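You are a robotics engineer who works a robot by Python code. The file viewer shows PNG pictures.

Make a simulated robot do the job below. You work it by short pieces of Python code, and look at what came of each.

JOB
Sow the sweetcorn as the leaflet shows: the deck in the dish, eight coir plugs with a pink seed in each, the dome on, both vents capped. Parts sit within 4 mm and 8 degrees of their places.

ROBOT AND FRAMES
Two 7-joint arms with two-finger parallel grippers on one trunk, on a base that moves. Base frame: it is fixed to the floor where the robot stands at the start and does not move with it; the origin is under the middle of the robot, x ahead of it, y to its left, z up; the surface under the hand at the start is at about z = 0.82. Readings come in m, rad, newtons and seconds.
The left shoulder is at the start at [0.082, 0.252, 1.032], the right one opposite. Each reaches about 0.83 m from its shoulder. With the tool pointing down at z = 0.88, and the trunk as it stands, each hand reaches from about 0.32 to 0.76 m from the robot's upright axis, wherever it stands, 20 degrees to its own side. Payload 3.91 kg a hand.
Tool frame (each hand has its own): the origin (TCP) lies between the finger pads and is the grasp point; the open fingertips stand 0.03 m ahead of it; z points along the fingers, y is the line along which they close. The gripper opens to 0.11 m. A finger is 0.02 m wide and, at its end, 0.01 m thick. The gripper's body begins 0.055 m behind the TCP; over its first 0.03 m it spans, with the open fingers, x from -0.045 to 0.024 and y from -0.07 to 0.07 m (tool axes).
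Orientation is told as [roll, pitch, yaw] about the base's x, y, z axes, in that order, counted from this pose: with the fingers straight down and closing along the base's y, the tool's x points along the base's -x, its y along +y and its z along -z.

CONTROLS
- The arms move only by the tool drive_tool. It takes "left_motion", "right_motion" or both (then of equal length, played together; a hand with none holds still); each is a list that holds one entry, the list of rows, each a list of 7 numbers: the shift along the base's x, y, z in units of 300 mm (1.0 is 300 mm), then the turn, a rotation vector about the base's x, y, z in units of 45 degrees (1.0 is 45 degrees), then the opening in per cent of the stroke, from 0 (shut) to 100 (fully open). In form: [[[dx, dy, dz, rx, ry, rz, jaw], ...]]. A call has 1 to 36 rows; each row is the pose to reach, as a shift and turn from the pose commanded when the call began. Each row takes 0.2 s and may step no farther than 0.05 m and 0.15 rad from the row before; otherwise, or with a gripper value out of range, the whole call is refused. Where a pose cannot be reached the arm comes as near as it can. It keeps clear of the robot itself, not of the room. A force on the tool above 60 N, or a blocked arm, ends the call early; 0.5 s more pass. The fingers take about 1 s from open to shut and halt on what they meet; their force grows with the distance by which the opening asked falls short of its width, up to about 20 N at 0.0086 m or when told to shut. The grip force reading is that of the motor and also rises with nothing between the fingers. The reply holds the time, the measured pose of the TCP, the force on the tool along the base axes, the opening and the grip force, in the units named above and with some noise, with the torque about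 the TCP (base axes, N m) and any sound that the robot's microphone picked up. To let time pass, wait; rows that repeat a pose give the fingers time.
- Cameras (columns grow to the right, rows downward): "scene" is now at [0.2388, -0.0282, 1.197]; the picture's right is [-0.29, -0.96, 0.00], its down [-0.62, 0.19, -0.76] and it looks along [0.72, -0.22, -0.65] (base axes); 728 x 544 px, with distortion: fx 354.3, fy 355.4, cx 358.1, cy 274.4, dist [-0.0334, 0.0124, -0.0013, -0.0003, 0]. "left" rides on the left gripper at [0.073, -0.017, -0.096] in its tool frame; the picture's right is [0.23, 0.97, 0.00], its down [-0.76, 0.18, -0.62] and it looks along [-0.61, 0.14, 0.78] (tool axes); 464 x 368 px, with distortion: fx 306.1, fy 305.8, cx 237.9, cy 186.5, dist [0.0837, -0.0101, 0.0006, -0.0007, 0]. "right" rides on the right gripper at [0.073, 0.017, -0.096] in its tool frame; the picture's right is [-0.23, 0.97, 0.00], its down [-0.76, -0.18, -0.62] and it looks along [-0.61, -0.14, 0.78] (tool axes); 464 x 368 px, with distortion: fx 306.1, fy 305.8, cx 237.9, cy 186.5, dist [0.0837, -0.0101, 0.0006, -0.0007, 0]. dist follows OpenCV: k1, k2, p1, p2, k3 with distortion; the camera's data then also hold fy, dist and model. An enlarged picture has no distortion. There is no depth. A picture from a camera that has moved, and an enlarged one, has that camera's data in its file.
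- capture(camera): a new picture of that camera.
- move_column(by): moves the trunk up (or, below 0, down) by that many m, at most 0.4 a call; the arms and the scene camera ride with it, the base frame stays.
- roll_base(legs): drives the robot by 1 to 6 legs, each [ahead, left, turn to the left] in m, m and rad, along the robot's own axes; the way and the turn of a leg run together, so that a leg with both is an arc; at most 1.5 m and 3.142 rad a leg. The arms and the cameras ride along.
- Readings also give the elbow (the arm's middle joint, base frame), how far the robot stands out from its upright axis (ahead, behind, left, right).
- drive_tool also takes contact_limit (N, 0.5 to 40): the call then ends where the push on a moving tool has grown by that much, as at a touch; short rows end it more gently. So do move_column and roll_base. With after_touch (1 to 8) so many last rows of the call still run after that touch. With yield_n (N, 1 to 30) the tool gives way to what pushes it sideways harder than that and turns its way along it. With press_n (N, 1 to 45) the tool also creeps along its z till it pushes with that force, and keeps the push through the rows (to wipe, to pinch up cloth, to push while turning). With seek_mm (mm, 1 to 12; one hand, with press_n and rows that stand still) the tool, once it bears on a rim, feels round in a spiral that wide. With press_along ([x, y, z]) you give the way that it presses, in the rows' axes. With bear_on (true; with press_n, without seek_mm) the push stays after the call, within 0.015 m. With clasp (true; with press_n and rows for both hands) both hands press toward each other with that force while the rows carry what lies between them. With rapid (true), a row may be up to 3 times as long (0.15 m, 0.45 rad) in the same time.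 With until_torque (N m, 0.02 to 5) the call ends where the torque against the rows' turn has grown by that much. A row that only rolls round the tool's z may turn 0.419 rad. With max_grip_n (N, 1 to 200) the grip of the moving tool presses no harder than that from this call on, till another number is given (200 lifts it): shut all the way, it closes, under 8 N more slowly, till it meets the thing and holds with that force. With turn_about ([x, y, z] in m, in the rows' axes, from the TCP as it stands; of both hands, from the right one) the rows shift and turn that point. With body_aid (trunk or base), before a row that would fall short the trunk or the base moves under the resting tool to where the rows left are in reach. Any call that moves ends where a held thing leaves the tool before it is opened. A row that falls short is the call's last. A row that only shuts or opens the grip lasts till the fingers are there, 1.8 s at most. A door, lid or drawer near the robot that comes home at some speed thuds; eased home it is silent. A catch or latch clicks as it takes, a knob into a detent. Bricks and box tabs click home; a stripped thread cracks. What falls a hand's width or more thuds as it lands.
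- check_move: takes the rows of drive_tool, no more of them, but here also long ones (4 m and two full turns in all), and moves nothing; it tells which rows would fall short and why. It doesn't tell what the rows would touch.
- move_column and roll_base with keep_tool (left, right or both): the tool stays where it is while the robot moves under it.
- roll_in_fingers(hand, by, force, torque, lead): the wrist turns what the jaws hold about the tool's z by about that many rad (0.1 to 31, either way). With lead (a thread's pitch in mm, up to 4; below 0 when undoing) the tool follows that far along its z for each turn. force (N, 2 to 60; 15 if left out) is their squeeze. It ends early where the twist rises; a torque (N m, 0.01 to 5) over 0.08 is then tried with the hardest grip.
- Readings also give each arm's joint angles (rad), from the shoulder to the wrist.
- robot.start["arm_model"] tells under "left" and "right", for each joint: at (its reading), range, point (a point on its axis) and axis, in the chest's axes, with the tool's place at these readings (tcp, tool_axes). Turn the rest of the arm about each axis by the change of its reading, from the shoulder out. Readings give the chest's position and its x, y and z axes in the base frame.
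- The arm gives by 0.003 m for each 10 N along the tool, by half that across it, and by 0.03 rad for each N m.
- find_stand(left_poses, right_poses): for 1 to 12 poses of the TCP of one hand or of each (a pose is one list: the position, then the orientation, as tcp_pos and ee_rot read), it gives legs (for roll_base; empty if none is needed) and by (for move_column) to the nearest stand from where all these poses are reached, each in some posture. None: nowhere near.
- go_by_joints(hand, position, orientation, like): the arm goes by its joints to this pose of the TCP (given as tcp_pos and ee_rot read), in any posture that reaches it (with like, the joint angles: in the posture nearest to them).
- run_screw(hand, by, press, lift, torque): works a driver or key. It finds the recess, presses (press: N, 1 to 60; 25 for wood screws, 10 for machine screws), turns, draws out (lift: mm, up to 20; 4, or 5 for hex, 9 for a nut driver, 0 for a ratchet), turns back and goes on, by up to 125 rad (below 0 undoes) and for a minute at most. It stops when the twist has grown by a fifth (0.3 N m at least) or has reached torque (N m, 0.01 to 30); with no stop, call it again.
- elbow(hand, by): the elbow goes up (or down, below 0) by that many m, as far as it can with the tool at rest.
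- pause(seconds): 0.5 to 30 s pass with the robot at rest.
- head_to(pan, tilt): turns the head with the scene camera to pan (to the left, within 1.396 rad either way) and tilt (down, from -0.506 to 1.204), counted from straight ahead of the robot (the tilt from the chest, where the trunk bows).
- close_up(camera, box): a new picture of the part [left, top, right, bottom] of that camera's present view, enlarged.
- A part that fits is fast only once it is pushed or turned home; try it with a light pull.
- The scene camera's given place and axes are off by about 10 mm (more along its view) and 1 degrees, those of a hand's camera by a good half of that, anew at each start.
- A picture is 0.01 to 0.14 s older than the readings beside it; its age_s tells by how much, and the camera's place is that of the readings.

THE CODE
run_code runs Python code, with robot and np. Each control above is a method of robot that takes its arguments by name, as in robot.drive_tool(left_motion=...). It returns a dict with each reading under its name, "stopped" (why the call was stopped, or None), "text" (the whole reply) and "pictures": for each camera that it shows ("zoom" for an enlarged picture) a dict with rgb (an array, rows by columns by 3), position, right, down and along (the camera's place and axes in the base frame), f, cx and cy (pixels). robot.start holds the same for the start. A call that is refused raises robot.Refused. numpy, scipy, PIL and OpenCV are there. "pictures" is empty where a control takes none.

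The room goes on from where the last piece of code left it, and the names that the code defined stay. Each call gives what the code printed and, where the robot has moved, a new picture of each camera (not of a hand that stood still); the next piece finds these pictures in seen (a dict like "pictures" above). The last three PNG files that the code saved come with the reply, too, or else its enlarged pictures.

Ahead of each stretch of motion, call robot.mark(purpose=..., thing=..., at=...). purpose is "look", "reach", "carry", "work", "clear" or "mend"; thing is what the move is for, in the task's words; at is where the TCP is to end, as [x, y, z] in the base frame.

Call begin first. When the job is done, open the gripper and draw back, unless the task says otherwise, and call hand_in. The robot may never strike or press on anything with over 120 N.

Request:
begin()

```text
The code runs in /workdir/runs/start0.
clock: 0.0
left_tcp_pos: [0.5055, 0.149, 1.1195]
left_ee_rot: [0.0, 0.001, 0.0]
left_ft_force: [-0.9, 0.2, 0.1]
left_moment: [-0.01, 0.01, 0.01]
left_width: 0.11
left_grip_force: 0.1
left_joint angles: [2.604, 0.482, -1.354, 1.463, -1.196, 2.011, -2.033]
left_elbow: [0.3568, 0.3831, 1.1705]
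right_tcp_pos: [0.4642, -0.2692, 1.1606]
right_ee_rot: [-0.001, 0.001, 0.001]
right_ft_force: [-0.3, -0.2, -0.2]
right_moment: [0.01, 0.01, -0.01]
right_width: 0.1101
right_grip_force: 0.0
right_joint angles: [2.909, 0.777, -1.646, 1.557, -1.014, 2.011, -2.253]
right_elbow: [0.2724, -0.4619, 1.2047]
trunk travel left (down, up): [-0.293, 0.222]
robot x, y, heading: [0.0022, 0.0001, -0.002]
stands out: [0.555, 0.317, 0.455, 0.534]
chest position: [0.0647, -0.0004, 1.0422]
chest axes: [[0.8291, 0.0, -0.5591], [0.0, 1.0, 0.0], [0.5591, 0.0, 0.8291]]
head pan, tilt: [-0.298, 0.712]
at 0 s; pictures: scene, right, left
```

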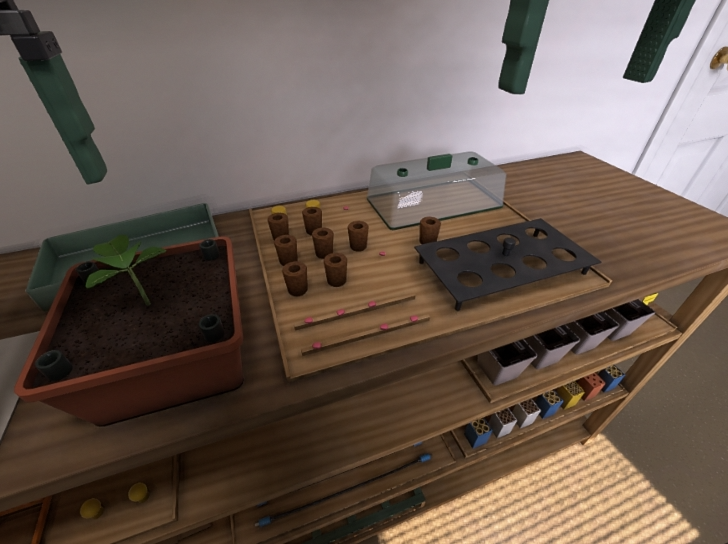

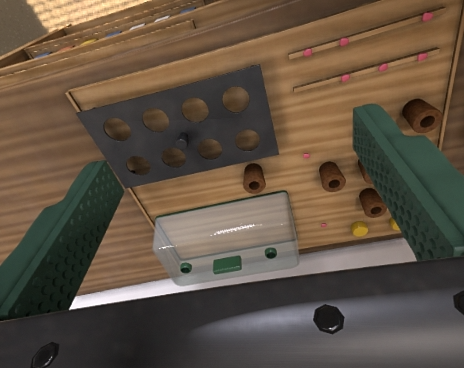

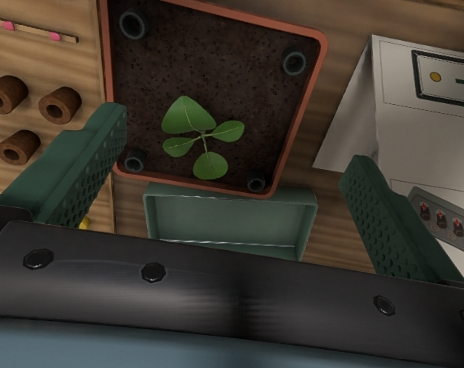

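```python
from PIL import Image
import cv2, os, json
print(robot.start.keys())
print({k:(v if k!='rgb' else v.shape) for k,v in robot.start['pictures']['scene'].items()})
def save(p,name,s=1):
    im=Image.fromarray(p['rgb'])
    if s!=1: im=im.resize((int(im.width*s),int(im.height*s)),Image.LANCZOS)
    im.save(name)
def zoom(cam,box,name):
    r=robot.close_up(camera=cam,box=box)
    p=r['pictures']['zoom']; save(p,name); return p
z1=zoom('scene',[240,170,450,390],'z1.png')
z2=zoom('scene',[350,130,630,330],'z2.png')
z3=zoom('scene',[0,180,260,440],'z3.png')
print({k:(v if k!='rgb' else v.shape) for k,v in z1.items()})
print(robot.start['arm_model'])
```

```text
dict_keys(['stopped', 'text', 'clock', 'left_tcp_pos', 'left_ee_rot', 'left_ft_force', 'left_moment', 'left_width', 'left_grip_force', 'left_joint angles', 'left_elbow', 'right_tcp_pos', 'right_ee_rot', 'right_ft_force', 'right_moment', 'right_width', 'right_grip_force', 'right_joint angles', 'right_elbow', 'trunk travel left (down, up)', 'robot x, y, heading', 'stands out', 'chest position', 'chest axes', 'head pan, tilt', 'pictures', 'arm_model'])
{'position': array([ 0.2388, -0.0282,  1.197 ]), 'right': array([-0.2937, -0.9559,  0.    ]), 'down': array([-0.6242,  0.1918, -0.7574]), 'along': array([ 0.7239, -0.2225, -0.653 ]), 'f': 354.3, 'cx': 358.1, 'cy': 274.4, 'fy': 355.4, 'dist': array([-0.0334,  0.0124, -0.0013, -0.0003,  0.    ]), 'model': 'radial', 'age_s': 0.037, 'rgb': (544, 728, 3)}
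{'position': array([ 0.2388, -0.0282,  1.197 ]), 'right': array([-0.2937, -0.9559,  0.    ]), 'down': array([-0.6242,  0.1918, -0.7574]), 'along': array([ 0.7239, -0.2225, -0.653 ]), 'f': 871.1, 'cx': 396.5, 'cy': 256.9, 'age_s': 0.037, 'rgb': (543, 728, 3)}
{'left': {'at': [2.60351, 0.48258, -1.35455, 1.46206, -1.1952, 2.00992, -2.03366], 'range': [[-1.15192, 2.96706], [-0.40143, 2.56563], [-2.56563, 2.56563], [0.03491, 2.51327], [-2.86234, 2.86234], [-2.00713, 2.00713], [-3.00197, 3.00197]], 'point': [[0.02, 0.182, 0.0], [0.02, 0.252, 0.0], [0.0653, 0.2983, 0.0759], [0.1725, 0.3805, 0.2681], [0.1955, 0.3175, 0.3461], [0.2157, 0.1484, 0.4669], [0.2465, 0.1484, 0.4214]], 'axis': [[0.0, -1.0, 0.0], [-0.8587, 0.0, 0.5125], [-0.454, -0.464, -0.7606], [0.8897, -0.1901, -0.4151], [-0.097, 0.8098, -0.5787], [0.7414, 0.4467, 0.5008], [-0.5598, 0.0001, 0.8286]], 'slides': [False, False, False, False, False, False, False], 'tcp': [0.3221, 0.1483, 0.3095], 'tool_axes': [[-0.8286, -0.0002, -0.5598], [-0.0001, 1.0, -0.0002], [0.5598, -0.0001, -0.8286]]}, 'right': {'at': [2.90911, 0.77615, -1.64532, 1.55701, -1.01491, 2.00992, -2.25392], 'range': [[-1.15192, 2.96706], [-0.40143, 2.56563], [-2.56563, 2.56563], [0.03491, 2.51327], [-2.86234, 2.86234], [-2.00713, 2.00713], [-3.00197, 3.00197]], 'point': [[0.02, -0.182, 0.0], [0.02, -0.252, 0.0], [0.0364, -0.3219, 0.0693], [0.0817, -0.4638, 0.251], [0.1097, -0.4161, 0.3376], [0.159, -0.2695, 0.478], [0.1897, -0.2695, 0.4325]], 'axis': [[0.0, -1.0, 0.0], [0.9731, 0.0, -0.2305], [0.1645, -0.7005, 0.6944], [-0.9584, 0.0531, 0.2805], [0.2357, 0.7019, 0.6722], [-0.6427, 0.6314, -0.4339], [0.5596, 0.0, -0.8288]], 'slides': [False, False, False, False, False, False, False], 'tcp': [0.2653, -0.2695, 0.3206], 'tool_axes': [[-0.8288, 0.0002, -0.5596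], [0.0002, 1.0, 0.0002], [0.5596, 0.0, -0.8288]]}}
at 0 s; pictures: z1.png, z2.png, z3.png
```

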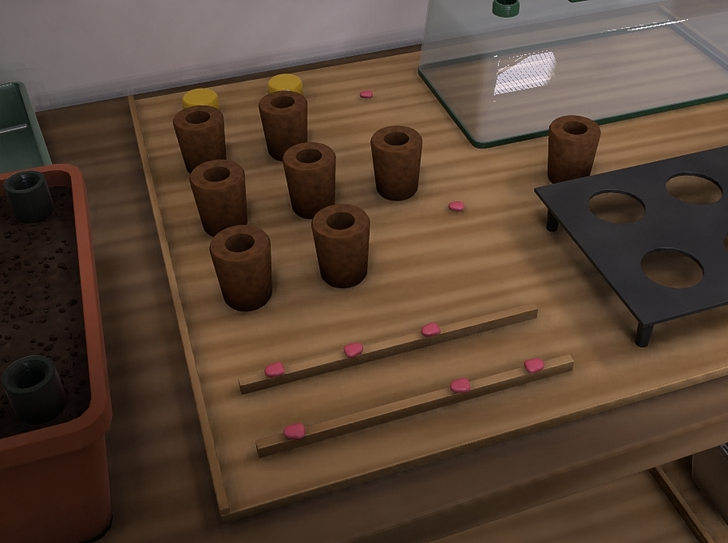

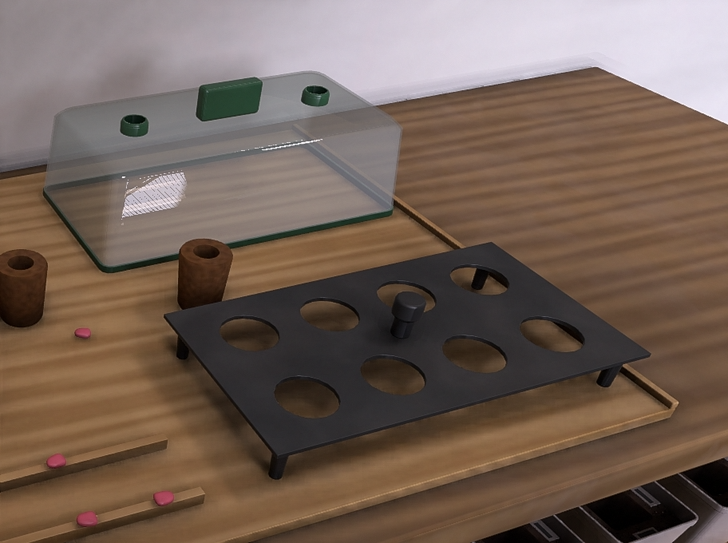

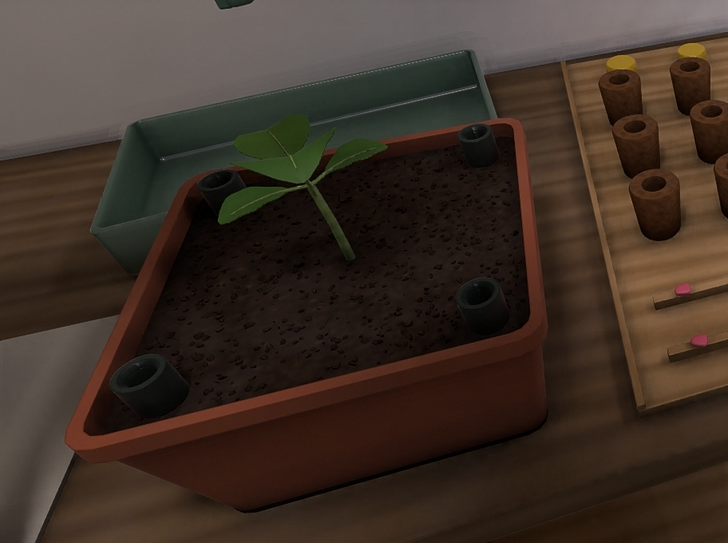

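```python
z1=zoom('left',[300,20,464,250],'z1.png')
z2=zoom('left',[120,140,340,290],'z2.png')
z3=zoom('right',[240,0,464,250],'z3.png')
```

```text
at 0 s; pictures: z1.png, z2.png, z3.png
```

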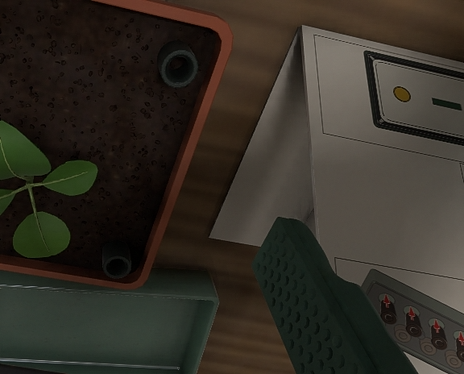

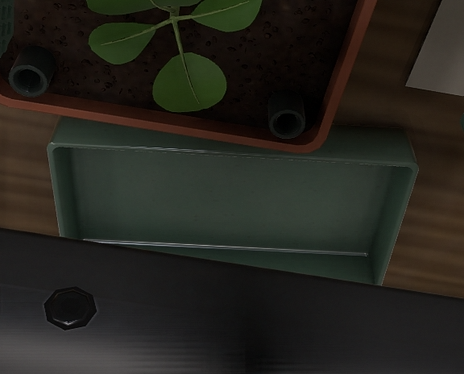

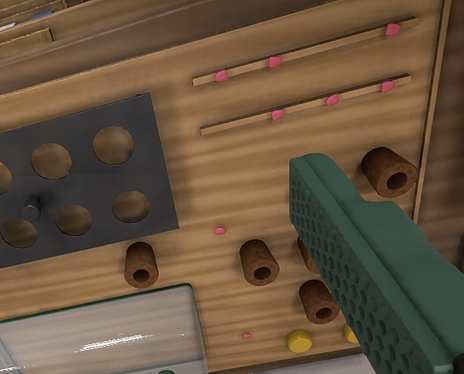

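```python
S0=robot.start['pictures']['scene']; R0=robot.start['pictures']['right']; L0=robot.start['pictures']['left']
robot.mark(purpose="look",thing="leaflet",at=[0.5055,0.149,1.1195])
r=robot.head_to(pan=0.75,tilt=0.65)
print(r['text'])
```

```text
clock: 1.7
left_tcp_pos: [0.5055, 0.149, 1.1195]
left_ee_rot: [0.0, 0.001, 0.0]
left_ft_force: [-0.4, -0.1, 0.5]
left_moment: [-0.04, -0.02, 0.01]
left_width: 0.11
left_grip_force: 0.0
left_joint angles: [2.604, 0.482, -1.354, 1.463, -1.196, 2.011, -2.033]
left_elbow: [0.3568, 0.3831, 1.1705]
right_tcp_pos: [0.4642, -0.2692, 1.1606]
right_ee_rot: [-0.001, 0.001, 0.001]
right_ft_force: [-0.3, -0.2, -0.1]
right_moment: [0.0, -0.01, 0.01]
right_width: 0.1101
right_grip_force: 0.0
right_joint angles: [2.909, 0.777, -1.646, 1.557, -1.014, 2.011, -2.253]
right_elbow: [0.2724, -0.4619, 1.2047]
trunk travel left (down, up): [-0.293, 0.222]
robot x, y, heading: [0.0022, 0.0001, -0.002]
stands out: [0.555, 0.317, 0.455, 0.534]
chest position: [0.0647, -0.0004, 1.0422]
chest axes: [[0.8291, 0.0, -0.5591], [0.0, 1.0, 0.0], [0.5591, 0.0, 0.8291]]
head pan, tilt: [0.75, 0.649]
at 2 s; pictures: scene
```

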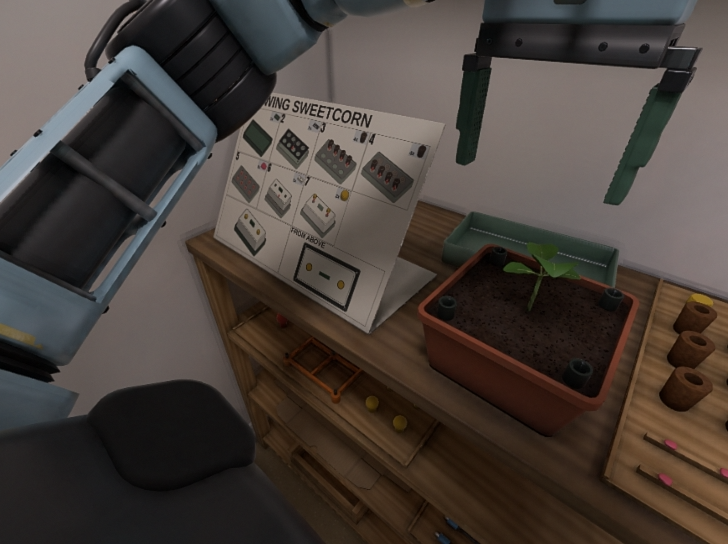

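```python
S1=seen['scene']
z1=zoom('scene',[220,90,450,230],'z1.png')
z2=zoom('scene',[215,150,365,260],'z2.png')
z3=zoom('scene',[210,200,410,335],'z3.png')
```

```text
at 2 s; pictures: z1.png, z2.png, z3.png
```

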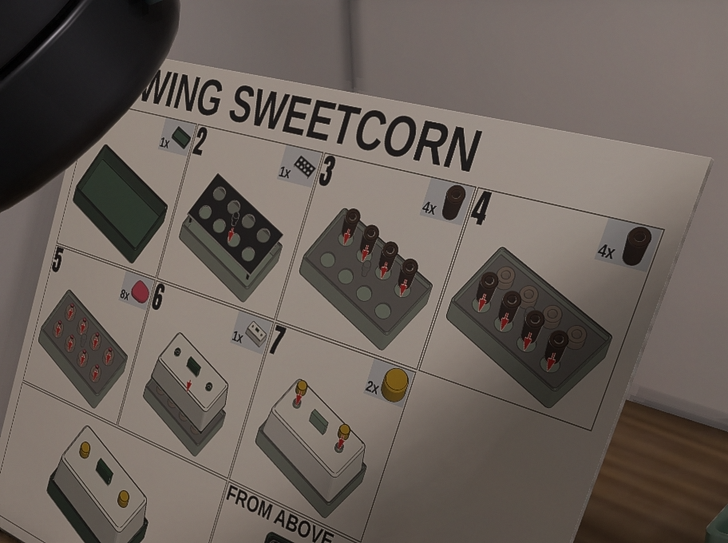

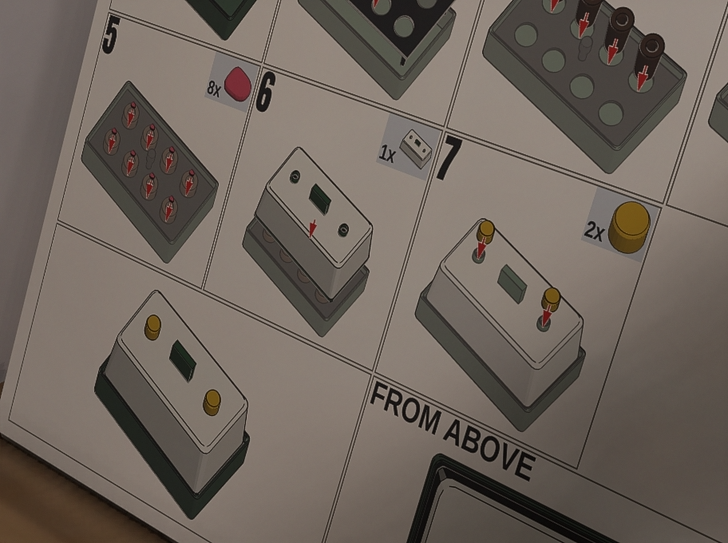

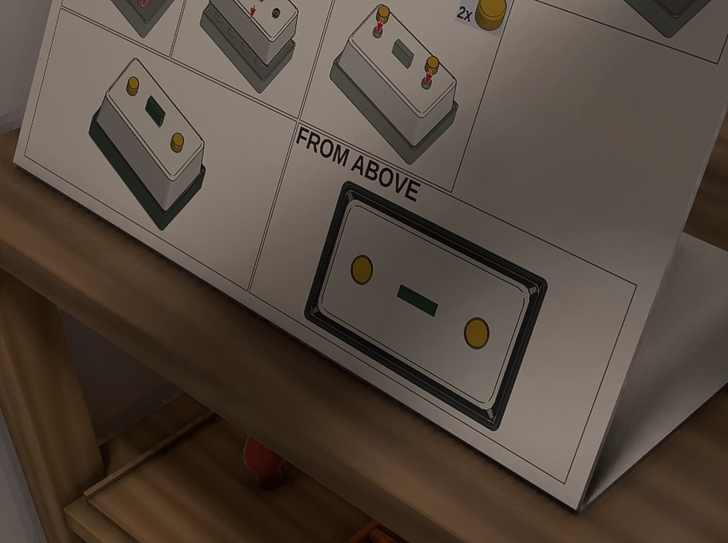

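```python
z1=zoom('scene',[235,105,335,180],'z1.png')
z2=zoom('scene',[310,115,430,210],'z2.png')
z3=zoom('scene',[420,190,660,400],'z3.png')
```

```text
at 2 s; pictures: z1.png, z2.png, z3.png
```

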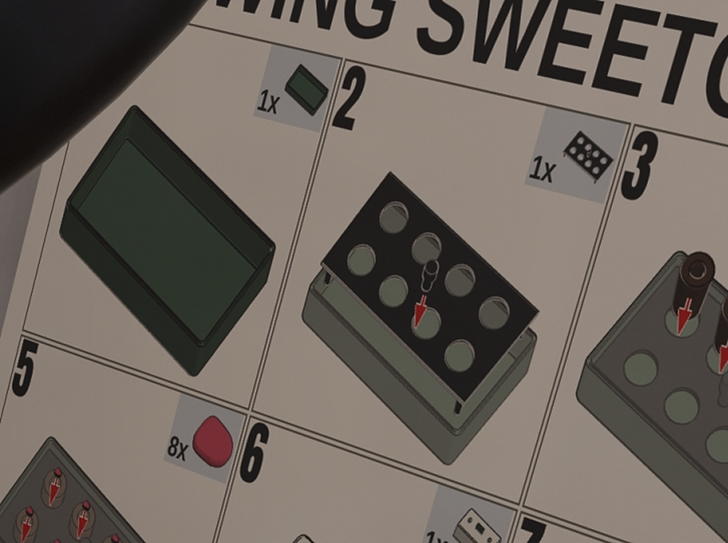

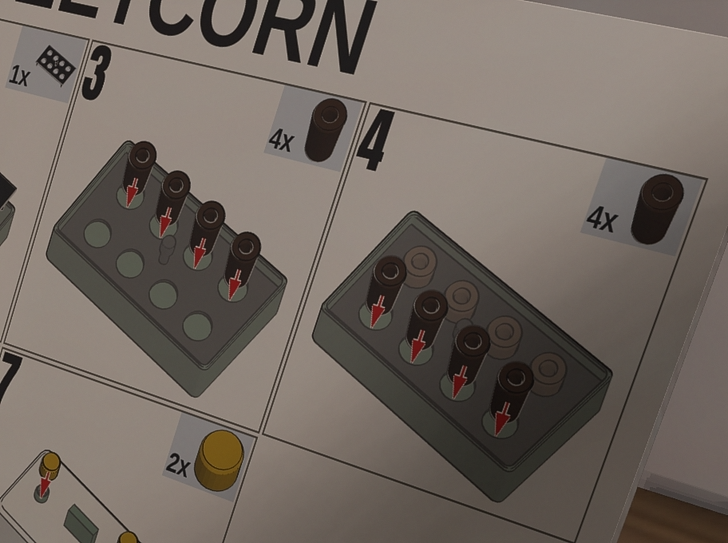

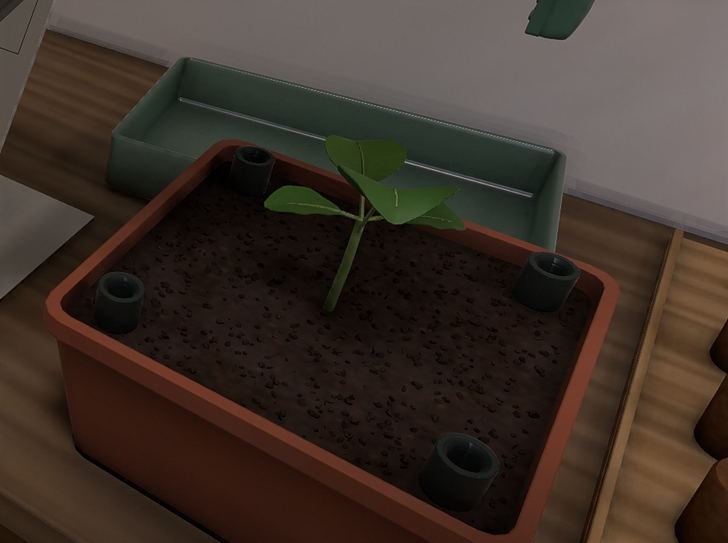

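```python
from scipy.spatial.transform import Rotation as Rot
from scipy.optimize import least_squares
np.set_printoptions(precision=4,suppress=True,linewidth=160)
def K(p): return np.array([[p['f'],0,p['cx']],[0,p.get('fy',p['f']),p['cy']],[0,0,1.]])
def Rc(p):
    M=np.array([p['right'],p['down'],p['along']],float).T
    U,_,Vt=np.linalg.svd(M); return U@Vt
def norm_uv(p,uv):
    uv=np.array(uv,float).reshape(-1,1,2)
    d=p.get('dist',None)
    return cv2.undistortPoints(uv,K(p),None if d is None else np.array(d,float)).reshape(-1,2)
def ray(p,uv):
    n=norm_uv(p,uv)[0]; d=Rc(p)@np.array([n[0],n[1],1.]); return np.array(p['position'],float),d/np.linalg.norm(d)
def onz(p,uv,z):
    o,d=ray(p,uv); return o+d*(z-o[2])/d[2]
def proj(p,X):
    X=np.array(X,float).reshape(-1,3); Y=(X-np.array(p['position']))@Rc(p)
    d=p.get('dist',None)
    uv,_=cv2.projectPoints(Y,np.zeros(3),np.zeros(3),K(p),np.zeros(5) if d is None else np.array(d,float))
    return uv.reshape(-1,2)
def tri(obs):
    A=np.zeros((3,3));b=np.zeros(3);rs=[ray(p,uv) for p,uv in obs]
    for o,d in rs:
        M=np.eye(3)-np.outer(d,d);A+=M;b+=M@o
    X=np.linalg.solve(A,b)
    return X,[round(float(np.linalg.norm(np.cross(X-o,d))),4) for o,d in rs]
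Sd1=z3
print('dish far right',tri([(S1,(619,251)),(S0,(208,204))]))
print('dish far left',tri([(S1,(469,212)),(S0,(44,239))]))
print('dish near left',tri([(S1,(443,244)),(S0,(26,291)),(L0,(318,204))]))
print('dish near right L', onz(L0,(144,194),0.87))
print('tube near right',tri([(S1,(579,368)),(S0,(209,322)),(L0,(132,24))]))
print('tube near left',tri([(S1,(447,301)),(S0,(49,359)),(L0,(295,62))]))
print('tube far right',tri([(S1,(614,293)),(S0,(208,244)),(L0,(133,164))]))
print('tube far left',tri([(S1,(500,253)),(S0,(85,267)),(L0,(256,185))]))
print('stem top',tri([(S1,(541,273)),(S0,(129,269)),(L0,(203,136))]))
print('knob',tri([(S0,(510,241)),(R0,(182,142))]))
print('plug',tri([(S0,(430,220)),(R0,(254,185))]))
print('seed',tri([(S0,(382,254)),(R0,(306,156))]))
print('seed',tri([(S0,(345,209)),(R0,(323,224))]))
print('vent',tri([(S0,(402,171)),(R0,(271,254))]))
print('vent',tri([(S0,(473,159)),(R0,(186,268))]))
print('cap',tri([(S0,(312,203)),(R0,(360,230))]))
print(S1['position'],S1['along'],L0['position'],R0['position'])
print(os.listdir('.'))
```

```text
dish far right (array([0.966 , 0.082 , 0.8286]), [0.0062, 0.0062])
dish far left (array([0.9414, 0.3863, 0.8155]), [0.0035, 0.0035])
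dish near left (array([0.7217, 0.3237, 0.8559]), [0.0035, 0.0043, 0.0027])
dish near right L [0.7473 0.0617 0.87  ]
tube near right (array([0.5136, 0.0537, 0.9273]), [0.0063, 0.0073, 0.005])
tube near left (array([0.509 , 0.1968, 0.9291]), [0.0062, 0.0072, 0.0037])
tube far right (array([0.6582, 0.0564, 0.9269]), [0.0078, 0.0072, 0.0044])
tube far left (array([0.657 , 0.2017, 0.9229]), [0.004, 0.0045, 0.0033])
stem top (array([0.5838, 0.1275, 0.9617]), [0.0076, 0.0077, 0.0045])
knob (array([ 0.5853, -0.3752,  0.8884]), [0.0016, 0.0016])
plug (array([ 0.6916, -0.2955,  0.8757]), [0.0015, 0.0015])
seed (array([ 0.6849, -0.2072,  0.8303]), [0.0007, 0.0007])
seed (array([ 0.8569, -0.1894,  0.8243]), [0.001, 0.001])
vent (array([ 0.8226, -0.2944,  0.9073]), [0.0006, 0.0006])
vent (array([ 0.8241, -0.4496,  0.9104]), [0.0013, 0.0013])
cap (array([ 0.87  , -0.1248,  0.8418]), [0.0008, 0.0008])
[0.2193 0.0674 1.203 ] [ 0.5824  0.5431 -0.6048] [0.4336 0.13   1.2157] [ 0.3925 -0.2528  1.2553]
['now.json', '.link', '.new', '.mark', '.shown', 'z3.png', 'z1.png', 'printed.txt', 'pics', 'z2.png']
at 2 s; pictures: none, as the robot has not moved
```

```python
def ortho(p,z,x0,x1,y0,y1,res=0.001,grid=0.05):
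    xs=np.arange(x1,x0,-res); ys=np.arange(y1,y0,-res)
    X,Y=np.meshgrid(xs,ys,indexing='ij')
    P=np.stack([X,Y,np.full_like(X,z)],-1).reshape(-1,3)
    Yc=(P-np.array(p['position']))@Rc(p)
    n=Yc[:,:2]/Yc[:,2:]
    d=p.get('dist',None); r2=(n**2).sum(1)
    if d is not None:
        k1,k2,p1,p2,k3=d; s=1+k1*r2+k2*r2**2+k3*r2**3
        n=np.stack([n[:,0]*s+2*p1*n[:,0]*n[:,1]+p2*(r2+2*n[:,0]**2),n[:,1]*s+p1*(r2+2*n[:,1]**2)+2*p2*n[:,0]*n[:,1]],-1)
    u=(n[:,0]*p['f']+p['cx']);v=n[:,1]*p.get('fy',p['f'])+p['cy']
    bad=(Yc[:,2]<=0)|(r2>4);u[bad]=-1
    im=cv2.remap(p['rgb'],u.reshape(X.shape).astype(np.float32),v.reshape(X.shape).astype(np.float32),cv2.INTER_CUBIC)
    im=np.ascontiguousarray(im)
    if grid:
        for x in np.arange(np.ceil(x0/grid)*grid,x1,grid):
            r_=int(round((x1-x)/res)); cv2.line(im,(0,r_),(8,r_),(0,255,255),1); cv2.putText(im,'%.2f'%x,(10,r_+4),0,0.4,(0,255,255),1)
            for y in np.arange(np.ceil(y0/grid)*grid,y1,grid):
                cv2.drawMarker(im,(int(round((y1-y)/res)),r_),(0,255,255),cv2.MARKER_CROSS,5,1)
        for y in np.arange(np.ceil(y0/grid)*grid,y1,grid):
            c_=int(round((y1-y)/res)); cv2.putText(im,'%.2f'%y,(c_-15,12),0,0.35,(0,255,255),1)
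    return im
def gam(im,g=0.7): return (255*(im/255.)**g).astype(np.uint8)
Image.fromarray(gam(ortho(S0,0.825,0.35,1.0,-0.7,0.45))).save('o1.png')
Image.fromarray(gam(ortho(R0,0.825,0.35,1.0,-0.7,0.45))).save('o2.png')
Image.fromarray(gam(ortho(S1,0.825,0.35,1.0,-0.3,0.85))).save('o3.png')
print(open('now.json').read()[:1500]); print(os.listdir('pics'))
```

```text
{"scene": "pics/009_scene", "right": "pics/009_right", "left": "pics/009_left"}
['011_zoom.png', '001_scene.png', '001_right.png', '007_zoom.json', '012_zoom.json', '004_zoom.png', '013_zoom.json', '009_scene.png', '000_scene.png', '003_zoom.json', '005_zoom.png', '000_left.json', '001_right.json', '000_left.png', '009_scene.json', '015_zoom.json', '002_zoom.json', '000_scene.json', '012_zoom.png', '011_zoom.json', '007_zoom.png', '010_zoom.json', '014_zoom.json', '009_right.json', '000_right.png', '014_zoom.png', '001_left.png', '009_left.json', '009_right.png', '001_left.json', '006_zoom.json', '006_zoom.png', '004_zoom.json', '009_left.png', '010_zoom.png', '013_zoom.png', '003_zoom.png', '002_zoom.png', '005_zoom.json', '015_zoom.png', '001_scene.json', '000_right.json']
at 2 s; pictures: o1.png, o2.png, o3.png
```

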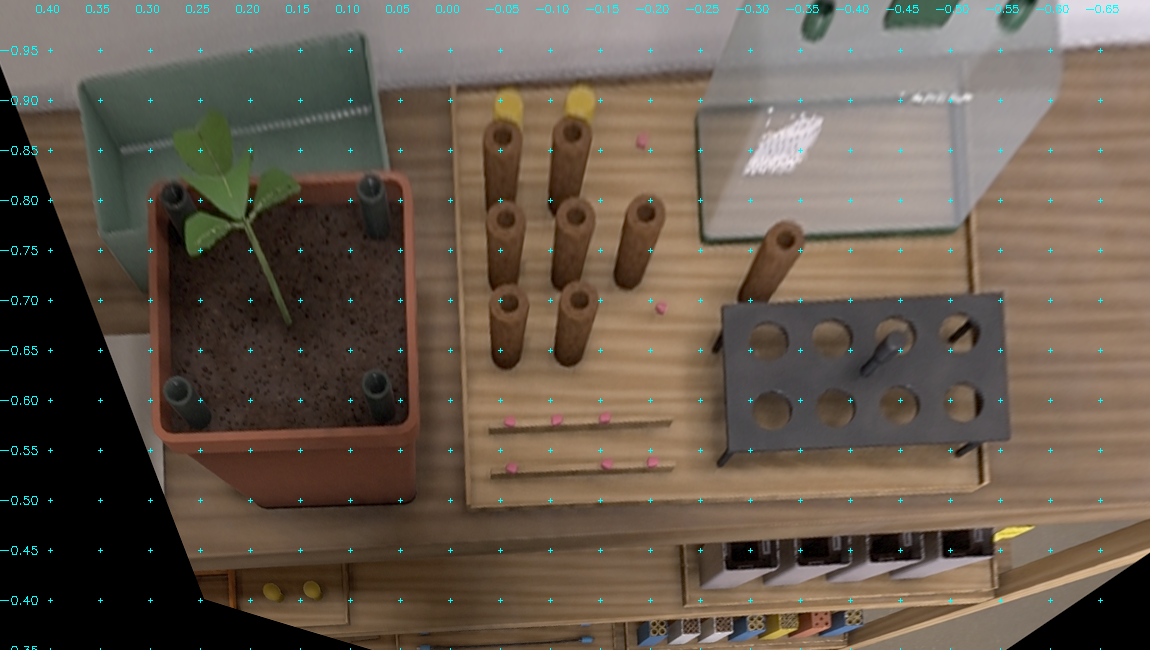

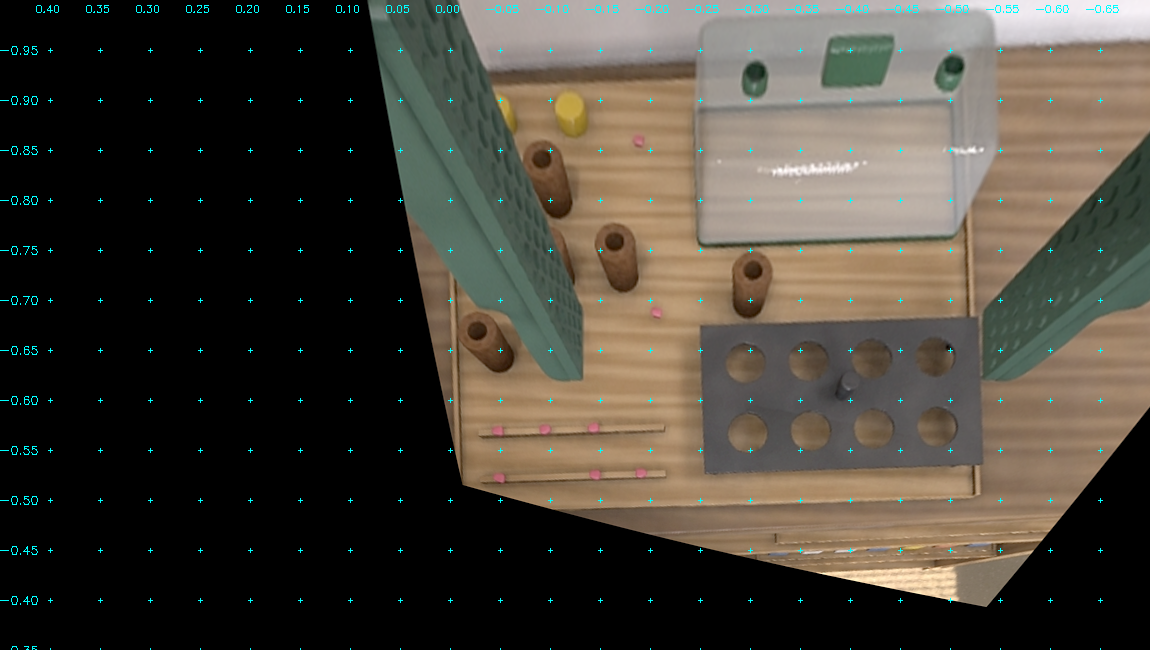

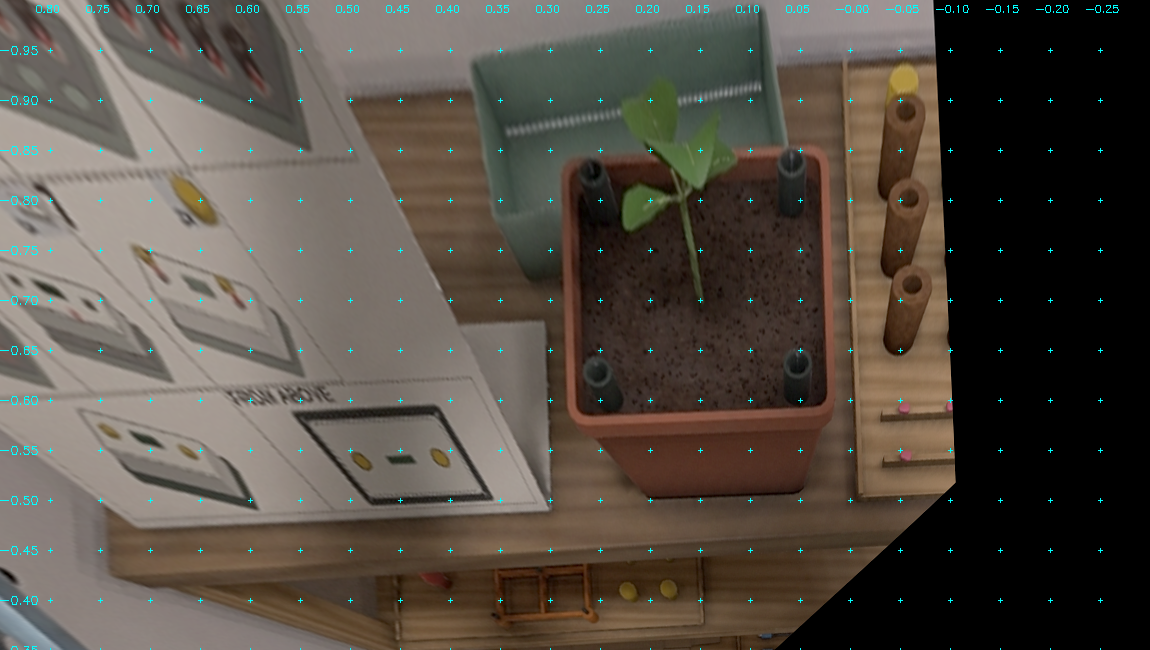

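```python
poses=[[0.585,-0.375,0.90,0,0,0],[0.80,0.19,0.90,0,0,0.14],[0.82,0.28,0.89,0,0,0.14],[0.845,0.10,0.89,0,0,0.14],[0.87,-0.125,0.857,0,0,0],[0.86,-0.19,0.855,0,0,0],[0.52,-0.05,0.86,0,0,0],[0.52,-0.2,0.86,0,0,0],[0.823,-0.372,0.94,0,0,0],[0.79,0.27,0.99,0,0,0.14]]
for kw in ({'left_poses':poses},{'right_poses':poses},{'left_poses':poses[1:8]+poses[9:]},{'right_poses':poses[1:8]+poses[9:]}):
    try:
        r=robot.find_stand(**kw); print(list(kw),r['text'])
    except Exception as e: print('err',e)
z1=zoom('scene',[430,0,728,220],'z1.png')
```

```text
['left_poses'] legs: None
by: None
['right_poses'] legs: None
by: None
['left_poses'] legs: [[0.15, 0.075, 0.0], [0.0, 0.0, -1.047]]
by: -0.2
['right_poses'] legs: [[0.15, 0.075, 0.0], [0.0, 0.0, 1.571]]
by: 0.2
at 2 s; pictures: scene, z1.png
```

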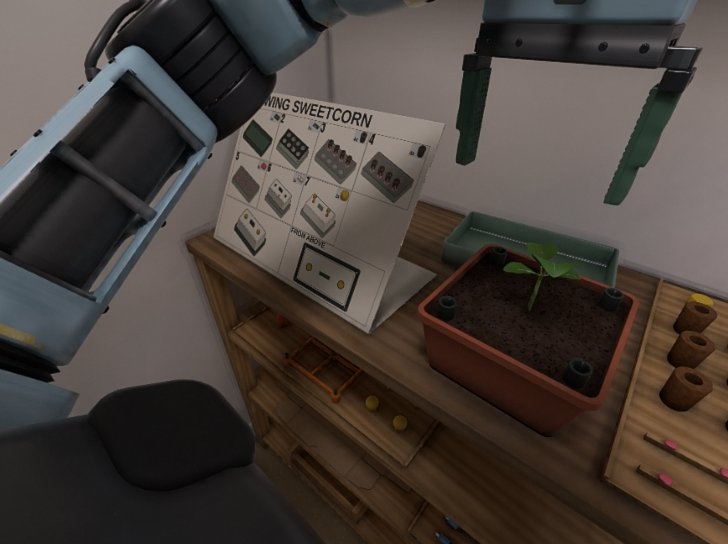

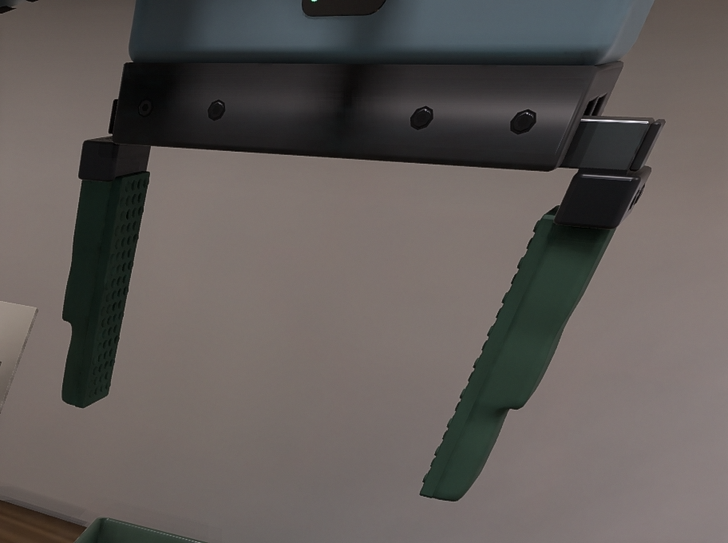

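```python
AM=robot.start['arm_model']
def fk_chest(side,q,full=False):
    m=AM[side]; R=np.eye(3); t=np.zeros(3); pts=[]
    for i in range(7):
        p=np.array(m['point'][i]); a=np.array(m['axis'][i]); a=a/np.linalg.norm(a)
        pts.append(R@p+t)
        Ri=Rot.from_rotvec(a*(q[i]-m['at'][i])).as_matrix()
        t=R@(p-Ri@p)+t; R=R@Ri
    P=R@np.array(m['tcp'])+t; A=R@np.array(m['tool_axes']).T
    return (P,A,np.array(pts)) if full else (P,A)
R_DOWN=np.diag([-1.,1,-1])
def Rtool(rpy): return Rot.from_euler('xyz',rpy).as_matrix()@R_DOWN
st=robot.start
Cp=np.array(st['chest position']); Ca=np.array(st['chest axes']).T
for s in ('left','right'):
    P,A,pts=fk_chest(s,st[s+'_joint angles'],True)
    print(Cp+Ca@P, (Ca@A).round(3)); print(Cp+pts@Ca.T)
for x in (0.70,0.74,0.78,0.82,0.86,0.9):
    print(x,robot.find_stand(left_poses=[[x,0.25,0.87,0,0,0]])['text'].replace('\n',' '))
```

```text
[0.5045 0.1478 1.119 ] [[-1.     0.     0.002]
 [ 0.     1.     0.001]
 [-0.002  0.001 -1.   ]]
[[0.0813 0.1816 1.031 ]
 [0.0813 0.2516 1.031 ]
 [0.1613 0.2978 1.0687]
 [0.3576 0.3799 1.1682]
 [0.4201 0.3168 1.2201]
 [0.5041 0.1476 1.309 ]
 [0.5042 0.1476 1.254 ]]
[ 0.4637 -0.2704  1.1595] [[-1.     0.002 -0.001]
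 [ 0.002  1.    -0.   ]
 [ 0.001 -0.    -1.   ]]
[[ 0.0813 -0.1824  1.031 ]
 [ 0.0813 -0.2524  1.031 ]
 [ 0.1336 -0.3224  1.0793]
 [ 0.2727 -0.4644  1.2045]
 [ 0.3444 -0.4168  1.2606]
 [ 0.4639 -0.2703  1.3494]
 [ 0.4639 -0.2703  1.2945]]
0.7 legs: [[0.15, 0.0, 0.0]] by: 0.0
0.74 legs: [[0.15, 0.0, 0.0]] by: 0.0
0.78 legs: [[0.15, 0.0, 0.0], [0.0, 0.0, -0.262]] by: 0.0
0.82 legs: [[0.15, 0.0, 0.0], [0.0, 0.0, -0.524]] by: 0.0
0.86 legs: [[0.15, 0.075, 0.0], [0.0, 0.0, -0.524]] by: 0.0
0.9 legs: [[0.15, 0.075, 0.0], [0.0, 0.0, -1.047]] by: 0.0
at 2 s; pictures: scene
```

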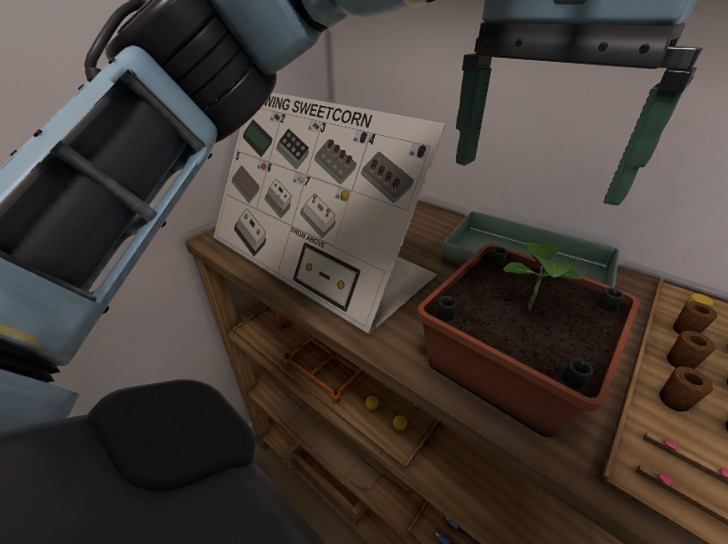

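```python
def rodr(a,t):
    Kx=np.array([[0,-a[2],a[1]],[a[2],0,-a[0]],[-a[1],a[0],0]]); return np.eye(3)+np.sin(t)*Kx+(1-np.cos(t))*Kx@Kx
ARM={s:dict(p=np.array(AM[s]['point']),a=np.array([np.array(a)/np.linalg.norm(a) for a in AM[s]['axis']]),at=np.array(AM[s]['at']),rng=np.array(AM[s]['range']),tcp=np.array(AM[s]['tcp']),A=np.array(AM[s]['tool_axes']).T) for s in AM}
def fkj(s,q):
    m=ARM[s];R=np.eye(3);t=np.zeros(3);pts=np.zeros((7,3));ax=np.zeros((7,3))
    for i in range(7):
        pts[i]=R@m['p'][i]+t; ax[i]=R@m['a'][i]
        Ri=rodr(m['a'][i],q[i]-m['at'][i]); t=R@(m['p'][i]-Ri@m['p'][i])+t; R=R@Ri
    P=R@m['tcp']+t; A=R@m['A']
    J=np.vstack([np.cross(ax,P-pts).T,ax.T]); return P,A,pts,J
def ik(s,P,A,q0,it=60):
    m=ARM[s];q=np.array(q0,float);mid=m['rng'].mean(1);half=(m['rng'][:,1]-m['rng'][:,0])/2
    for k in range(it):
        p,a,pts,J=fkj(s,q); E=A@a.T
        e=np.r_[P-p,0.3*cv2.Rodrigues(E)[0].ravel()]; J=J.copy();J[3:]*=0.3
        Ji=J.T@np.linalg.inv(J@J.T+1e-4*np.eye(6)); u=(q-mid)/half
        dq=Ji@e+(np.eye(7)-Ji@J)@(-0.25*u**5 if k<it-8 else 0*u)
        n=np.abs(dq).max()
        q=np.clip(q+dq*min(1,0.35/max(n,1e-9)),m['rng'][:,0],m['rng'][:,1])
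    return q,np.linalg.norm(e),pts
def chest_at(bx,by,h,dz=0):
    Rz=Rot.from_euler('z',h).as_matrix(); return Rz@(Cp-[0.0022,0,0])+[bx,by,dz],Rz@Ca
T={'knob':[0.585,-0.375,0.90],'dishHi':[0.79,0.19,1.02],'holeFL':[0.815,0.28,0.89],'holeFLhi':[0.815,0.28,0.99],'cap':[0.87,-0.125,0.857],'seedF':[0.86,-0.19,0.855],'seedN1':[0.522,-0.05,0.86],'seedN1hi':[0.522,-0.05,0.92],'seedN2':[0.525,-0.19,0.86],'plug':[0.645,-0.055,0.89],'dome':[0.823,-0.372,0.94],'domeHi':[0.80,-0.372,1.06]}
def evalstand(bx,by,h,dz=0,yaw=0,show=True):
    cp,ca=chest_at(bx,by,h,dz); q0=np.array(st['left_joint angles']); out=[]
    for n,P in T.items():
        q,e,pts=ik('left',ca.T@(np.array(P)-cp),ca.T@Rtool([0,0,yaw]),q0,40)
        rg=ARM['left']['rng']; mg=np.minimum(q-rg[:,0],rg[:,1]-q)
        W=cp+pts@ca.T
        out.append((n,e,mg.min()))
        if show: print('%-9s e%.4f mg%.2f j%d'%(n,e,mg.min(),mg.argmin()+1),q.round(2),'elb',W[3].round(2),'d %.3f'%np.linalg.norm(W[5]-W[1]))
    return out
for c in [(0.15,-0.22,-0.45),(0.15,-0.15,-0.52),(0.15,-0.1,-0.7)]:
    print(c, chest_at(*c)[0]+chest_at(*c)[1]@ARM['left']['p'][1]); evalstand(*c)
```

```text
(0.15, -0.22, -0.45) [ 0.3306 -0.0278  1.031 ]
knob      e0.0000 mg0.46 j6 [ 2.36  0.39 -1.61  1.85 -1.39  1.55 -1.24] elb [ 0.66 -0.07  1.09] d 0.434
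dishHi    e0.0371 mg0.00 j6 [ 2.42  1.46 -1.27  1.34 -1.68  2.01 -2.84] elb [0.53 0.24 1.06] d 0.539
holeFL    e0.0385 mg0.00 j7 [ 1.98  1.54 -1.21  1.11 -1.66  1.73 -3.  ] elb [0.51 0.25 1.03] d 0.576
holeFLhi  e0.0588 mg0.00 j7 [ 2.45  1.43 -1.35  0.98 -1.83  2.   -3.  ] elb [0.53 0.24 1.06] d 0.593
cap       e0.0000 mg0.41 j6 [ 2.2   0.89 -1.59  1.29 -1.55  1.59 -2.29] elb [0.64 0.09 1.04] d 0.548
seedF     e0.0000 mg0.43 j6 [ 2.21  0.75 -1.61  1.25 -1.54  1.58 -2.19] elb [0.66 0.04 1.04] d 0.554
seedN1    e0.0914 mg0.00 j4 [ 1.87  1.6  -1.18  2.51 -1.48  1.6  -1.56] elb [0.49 0.26 1.04] d 0.256
seedN1hi  e0.0657 mg0.00 j4 [ 2.05  1.54 -1.04  2.51 -1.2   1.76 -1.52] elb [0.51 0.25 1.04] d 0.256
seedN2    e0.0032 mg0.00 j4 [ 2.23  0.92 -1.56  2.51 -1.49  1.57 -1.09] elb [0.64 0.1  1.05] d 0.256
plug      e0.0000 mg0.22 j4 [ 2.07  1.43 -1.3   2.29 -1.46  1.72 -1.82] elb [0.54 0.23 1.03] d 0.319
dome      e0.0000 mg0.33 j6 [ 2.36  0.24 -1.65  0.84 -1.41  1.68 -2.09] elb [ 0.65 -0.12  1.09] d 0.609
domeHi    e0.0000 mg0.15 j6 [ 2.56  0.16 -1.66  0.7  -1.3   1.85 -2.13] elb [ 0.62 -0.14  1.16] d 0.622
(0.15, -0.15, -0.52) [0.3436 0.029  1.031 ]
knob      e0.0000 mg0.46 j6 [ 2.35  0.29 -1.63  1.67 -1.39  1.55 -1.24] elb [ 0.66 -0.07  1.09] d 0.474
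dishHi    e0.0432 mg0.00 j6 [ 2.29  1.51 -1.14  1.51 -1.6   2.01 -2.63] elb [0.55 0.29 1.05] d 0.508
holeFL    e0.0000 mg0.08 j7 [ 1.78  1.66 -1.09  1.36 -1.56  1.68 -2.92] elb [0.51 0.32 1.05] d 0.536
holeFLhi  e0.0128 mg0.00 j6 [ 2.11  1.55 -1.01  1.25 -1.74  2.01 -2.96] elb [0.54 0.3  1.04] d 0.554
cap       e0.0000 mg0.42 j6 [ 2.21  0.85 -1.59  1.28 -1.55  1.59 -2.19] elb [0.67 0.11 1.04] d 0.549
seedF     e0.0000 mg0.44 j6 [ 2.22  0.7  -1.62  1.21 -1.53  1.57 -2.11] elb [0.68 0.06 1.04] d 0.561
seedN1    e0.0869 mg0.00 j4 [ 2.06  1.36 -1.36  2.51 -1.48  1.63 -1.26] elb [0.59 0.26 1.03] d 0.256
seedN1hi  e0.0630 mg0.00 j4 [ 2.24  1.31 -1.24  2.51 -1.2   1.73 -1.23] elb [0.6  0.25 1.05] d 0.256
seedN2    e0.0000 mg0.10 j4 [ 2.26  0.76 -1.6   2.41 -1.49  1.55 -0.97] elb [0.67 0.08 1.06] d 0.285
plug      e0.0000 mg0.21 j4 [ 2.15  1.32 -1.38  2.3  -1.45  1.7  -1.63] elb [0.6  0.25 1.04] d 0.317
dome      e0.0000 mg0.31 j6 [ 2.34  0.09 -1.62  0.54 -1.45  1.7  -2.16] elb [ 0.63 -0.14  1.09] d 0.633
domeHi    e0.0026 mg0.11 j6 [ 2.52 -0.08 -1.59  0.22 -1.44  1.9  -2.3 ] elb [ 0.58 -0.18  1.14] d 0.643
(0.15, -0.1, -0.7) [0.3726 0.0415 1.031 ]
knob      e0.0000 mg0.44 j6 [ 2.35  0.4  -1.63  1.68 -1.4   1.56 -1.17] elb [ 0.68 -0.08  1.09] d 0.471
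dishHi    e0.0000 mg0.32 j6 [ 1.25  2.08 -0.56  1.65 -1.16  1.68 -2.63] elb [0.51 0.31 1.16] d 0.478
holeFL    e0.0000 mg0.15 j7 [ 1.64  1.97 -1.16  1.52 -1.37  1.51 -2.86] elb [0.51 0.34 1.09] d 0.505
holeFLhi  e0.0000 mg0.10 j7 [ 1.37  2.04 -0.77  1.42 -1.25  1.67 -2.9 ] elb [0.51 0.32 1.14] d 0.524
cap       e0.0000 mg0.40 j6 [ 2.18  1.05 -1.55  1.42 -1.57  1.61 -2.08] elb [0.7  0.13 1.03] d 0.525
seedF     e0.0000 mg0.42 j6 [ 2.2   0.9  -1.59  1.34 -1.55  1.59 -2.  ] elb [0.7  0.08 1.04] d 0.540
seedN1    e0.1163 mg0.00 j4 [ 2.01  1.46 -1.3   2.51 -1.47  1.63 -1.11] elb [0.63 0.25 1.03] d 0.256
seedN1hi  e0.0880 mg0.00 j4 [ 2.19  1.39 -1.16  2.51 -1.16  1.74 -1.07] elb [0.65 0.23 1.05] d 0.256
seedN2    e0.0000 mg0.07 j4 [ 2.25  0.84 -1.58  2.44 -1.5   1.56 -0.85] elb [0.71 0.06 1.05] d 0.278
plug      e0.0000 mg0.13 j4 [ 2.05  1.46 -1.26  2.38 -1.44  1.71 -1.51] elb [0.63 0.25 1.03] d 0.293
dome      e0.0000 mg0.32 j6 [ 2.35  0.31 -1.65  0.73 -1.44  1.69 -2.02] elb [ 0.66 -0.11  1.09] d 0.619
domeHi    e0.0000 mg0.13 j6 [ 2.54  0.19 -1.67  0.52 -1.36  1.88 -2.09] elb [ 0.63 -0.13  1.15] d 0.634
at 2 s; pictures: none, as the robot has not moved
```

```python
import time
t0=time.time()
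def ok(P,rot):
    r=robot.find_stand(right_poses=[list(P)+list(rot)]); return r['legs'],r['by']
for z in (1.5,1.7,1.85,0.4):
    lo,hi=0.3,1.1; last=None
    el=np.arctan2(z-1.2,0.6)
    rot=[0,-np.pi/2-el,0] if z>1 else [0,-0.8,0]
    for k in range(7):
        m=(lo+hi)/2; l,b=ok([m,-0.252,z],rot)
        if l is not None and len(l)==0: lo=m; last=b
        else: hi=m
    A=Rtool(rot); print(z,round(lo,3),last,'wrist',np.array([lo,-0.252,z])-0.19*A[:,2],time.time()-t0)
```

```text
1.5 0.675 0.2 wrist [ 0.5051 -0.252   1.415 ] 3.732221841812134
1.7 0.562 0.2 wrist [ 0.4165 -0.252   1.5784] 7.148107051849365
1.85 0.375 0.2 wrist [ 0.2461 -0.252   1.7104] 10.584680318832397
0.4 0.7 -0.2 wrist [ 0.5637 -0.252   0.5324] 15.583300113677979
at 2 s; pictures: scene
```

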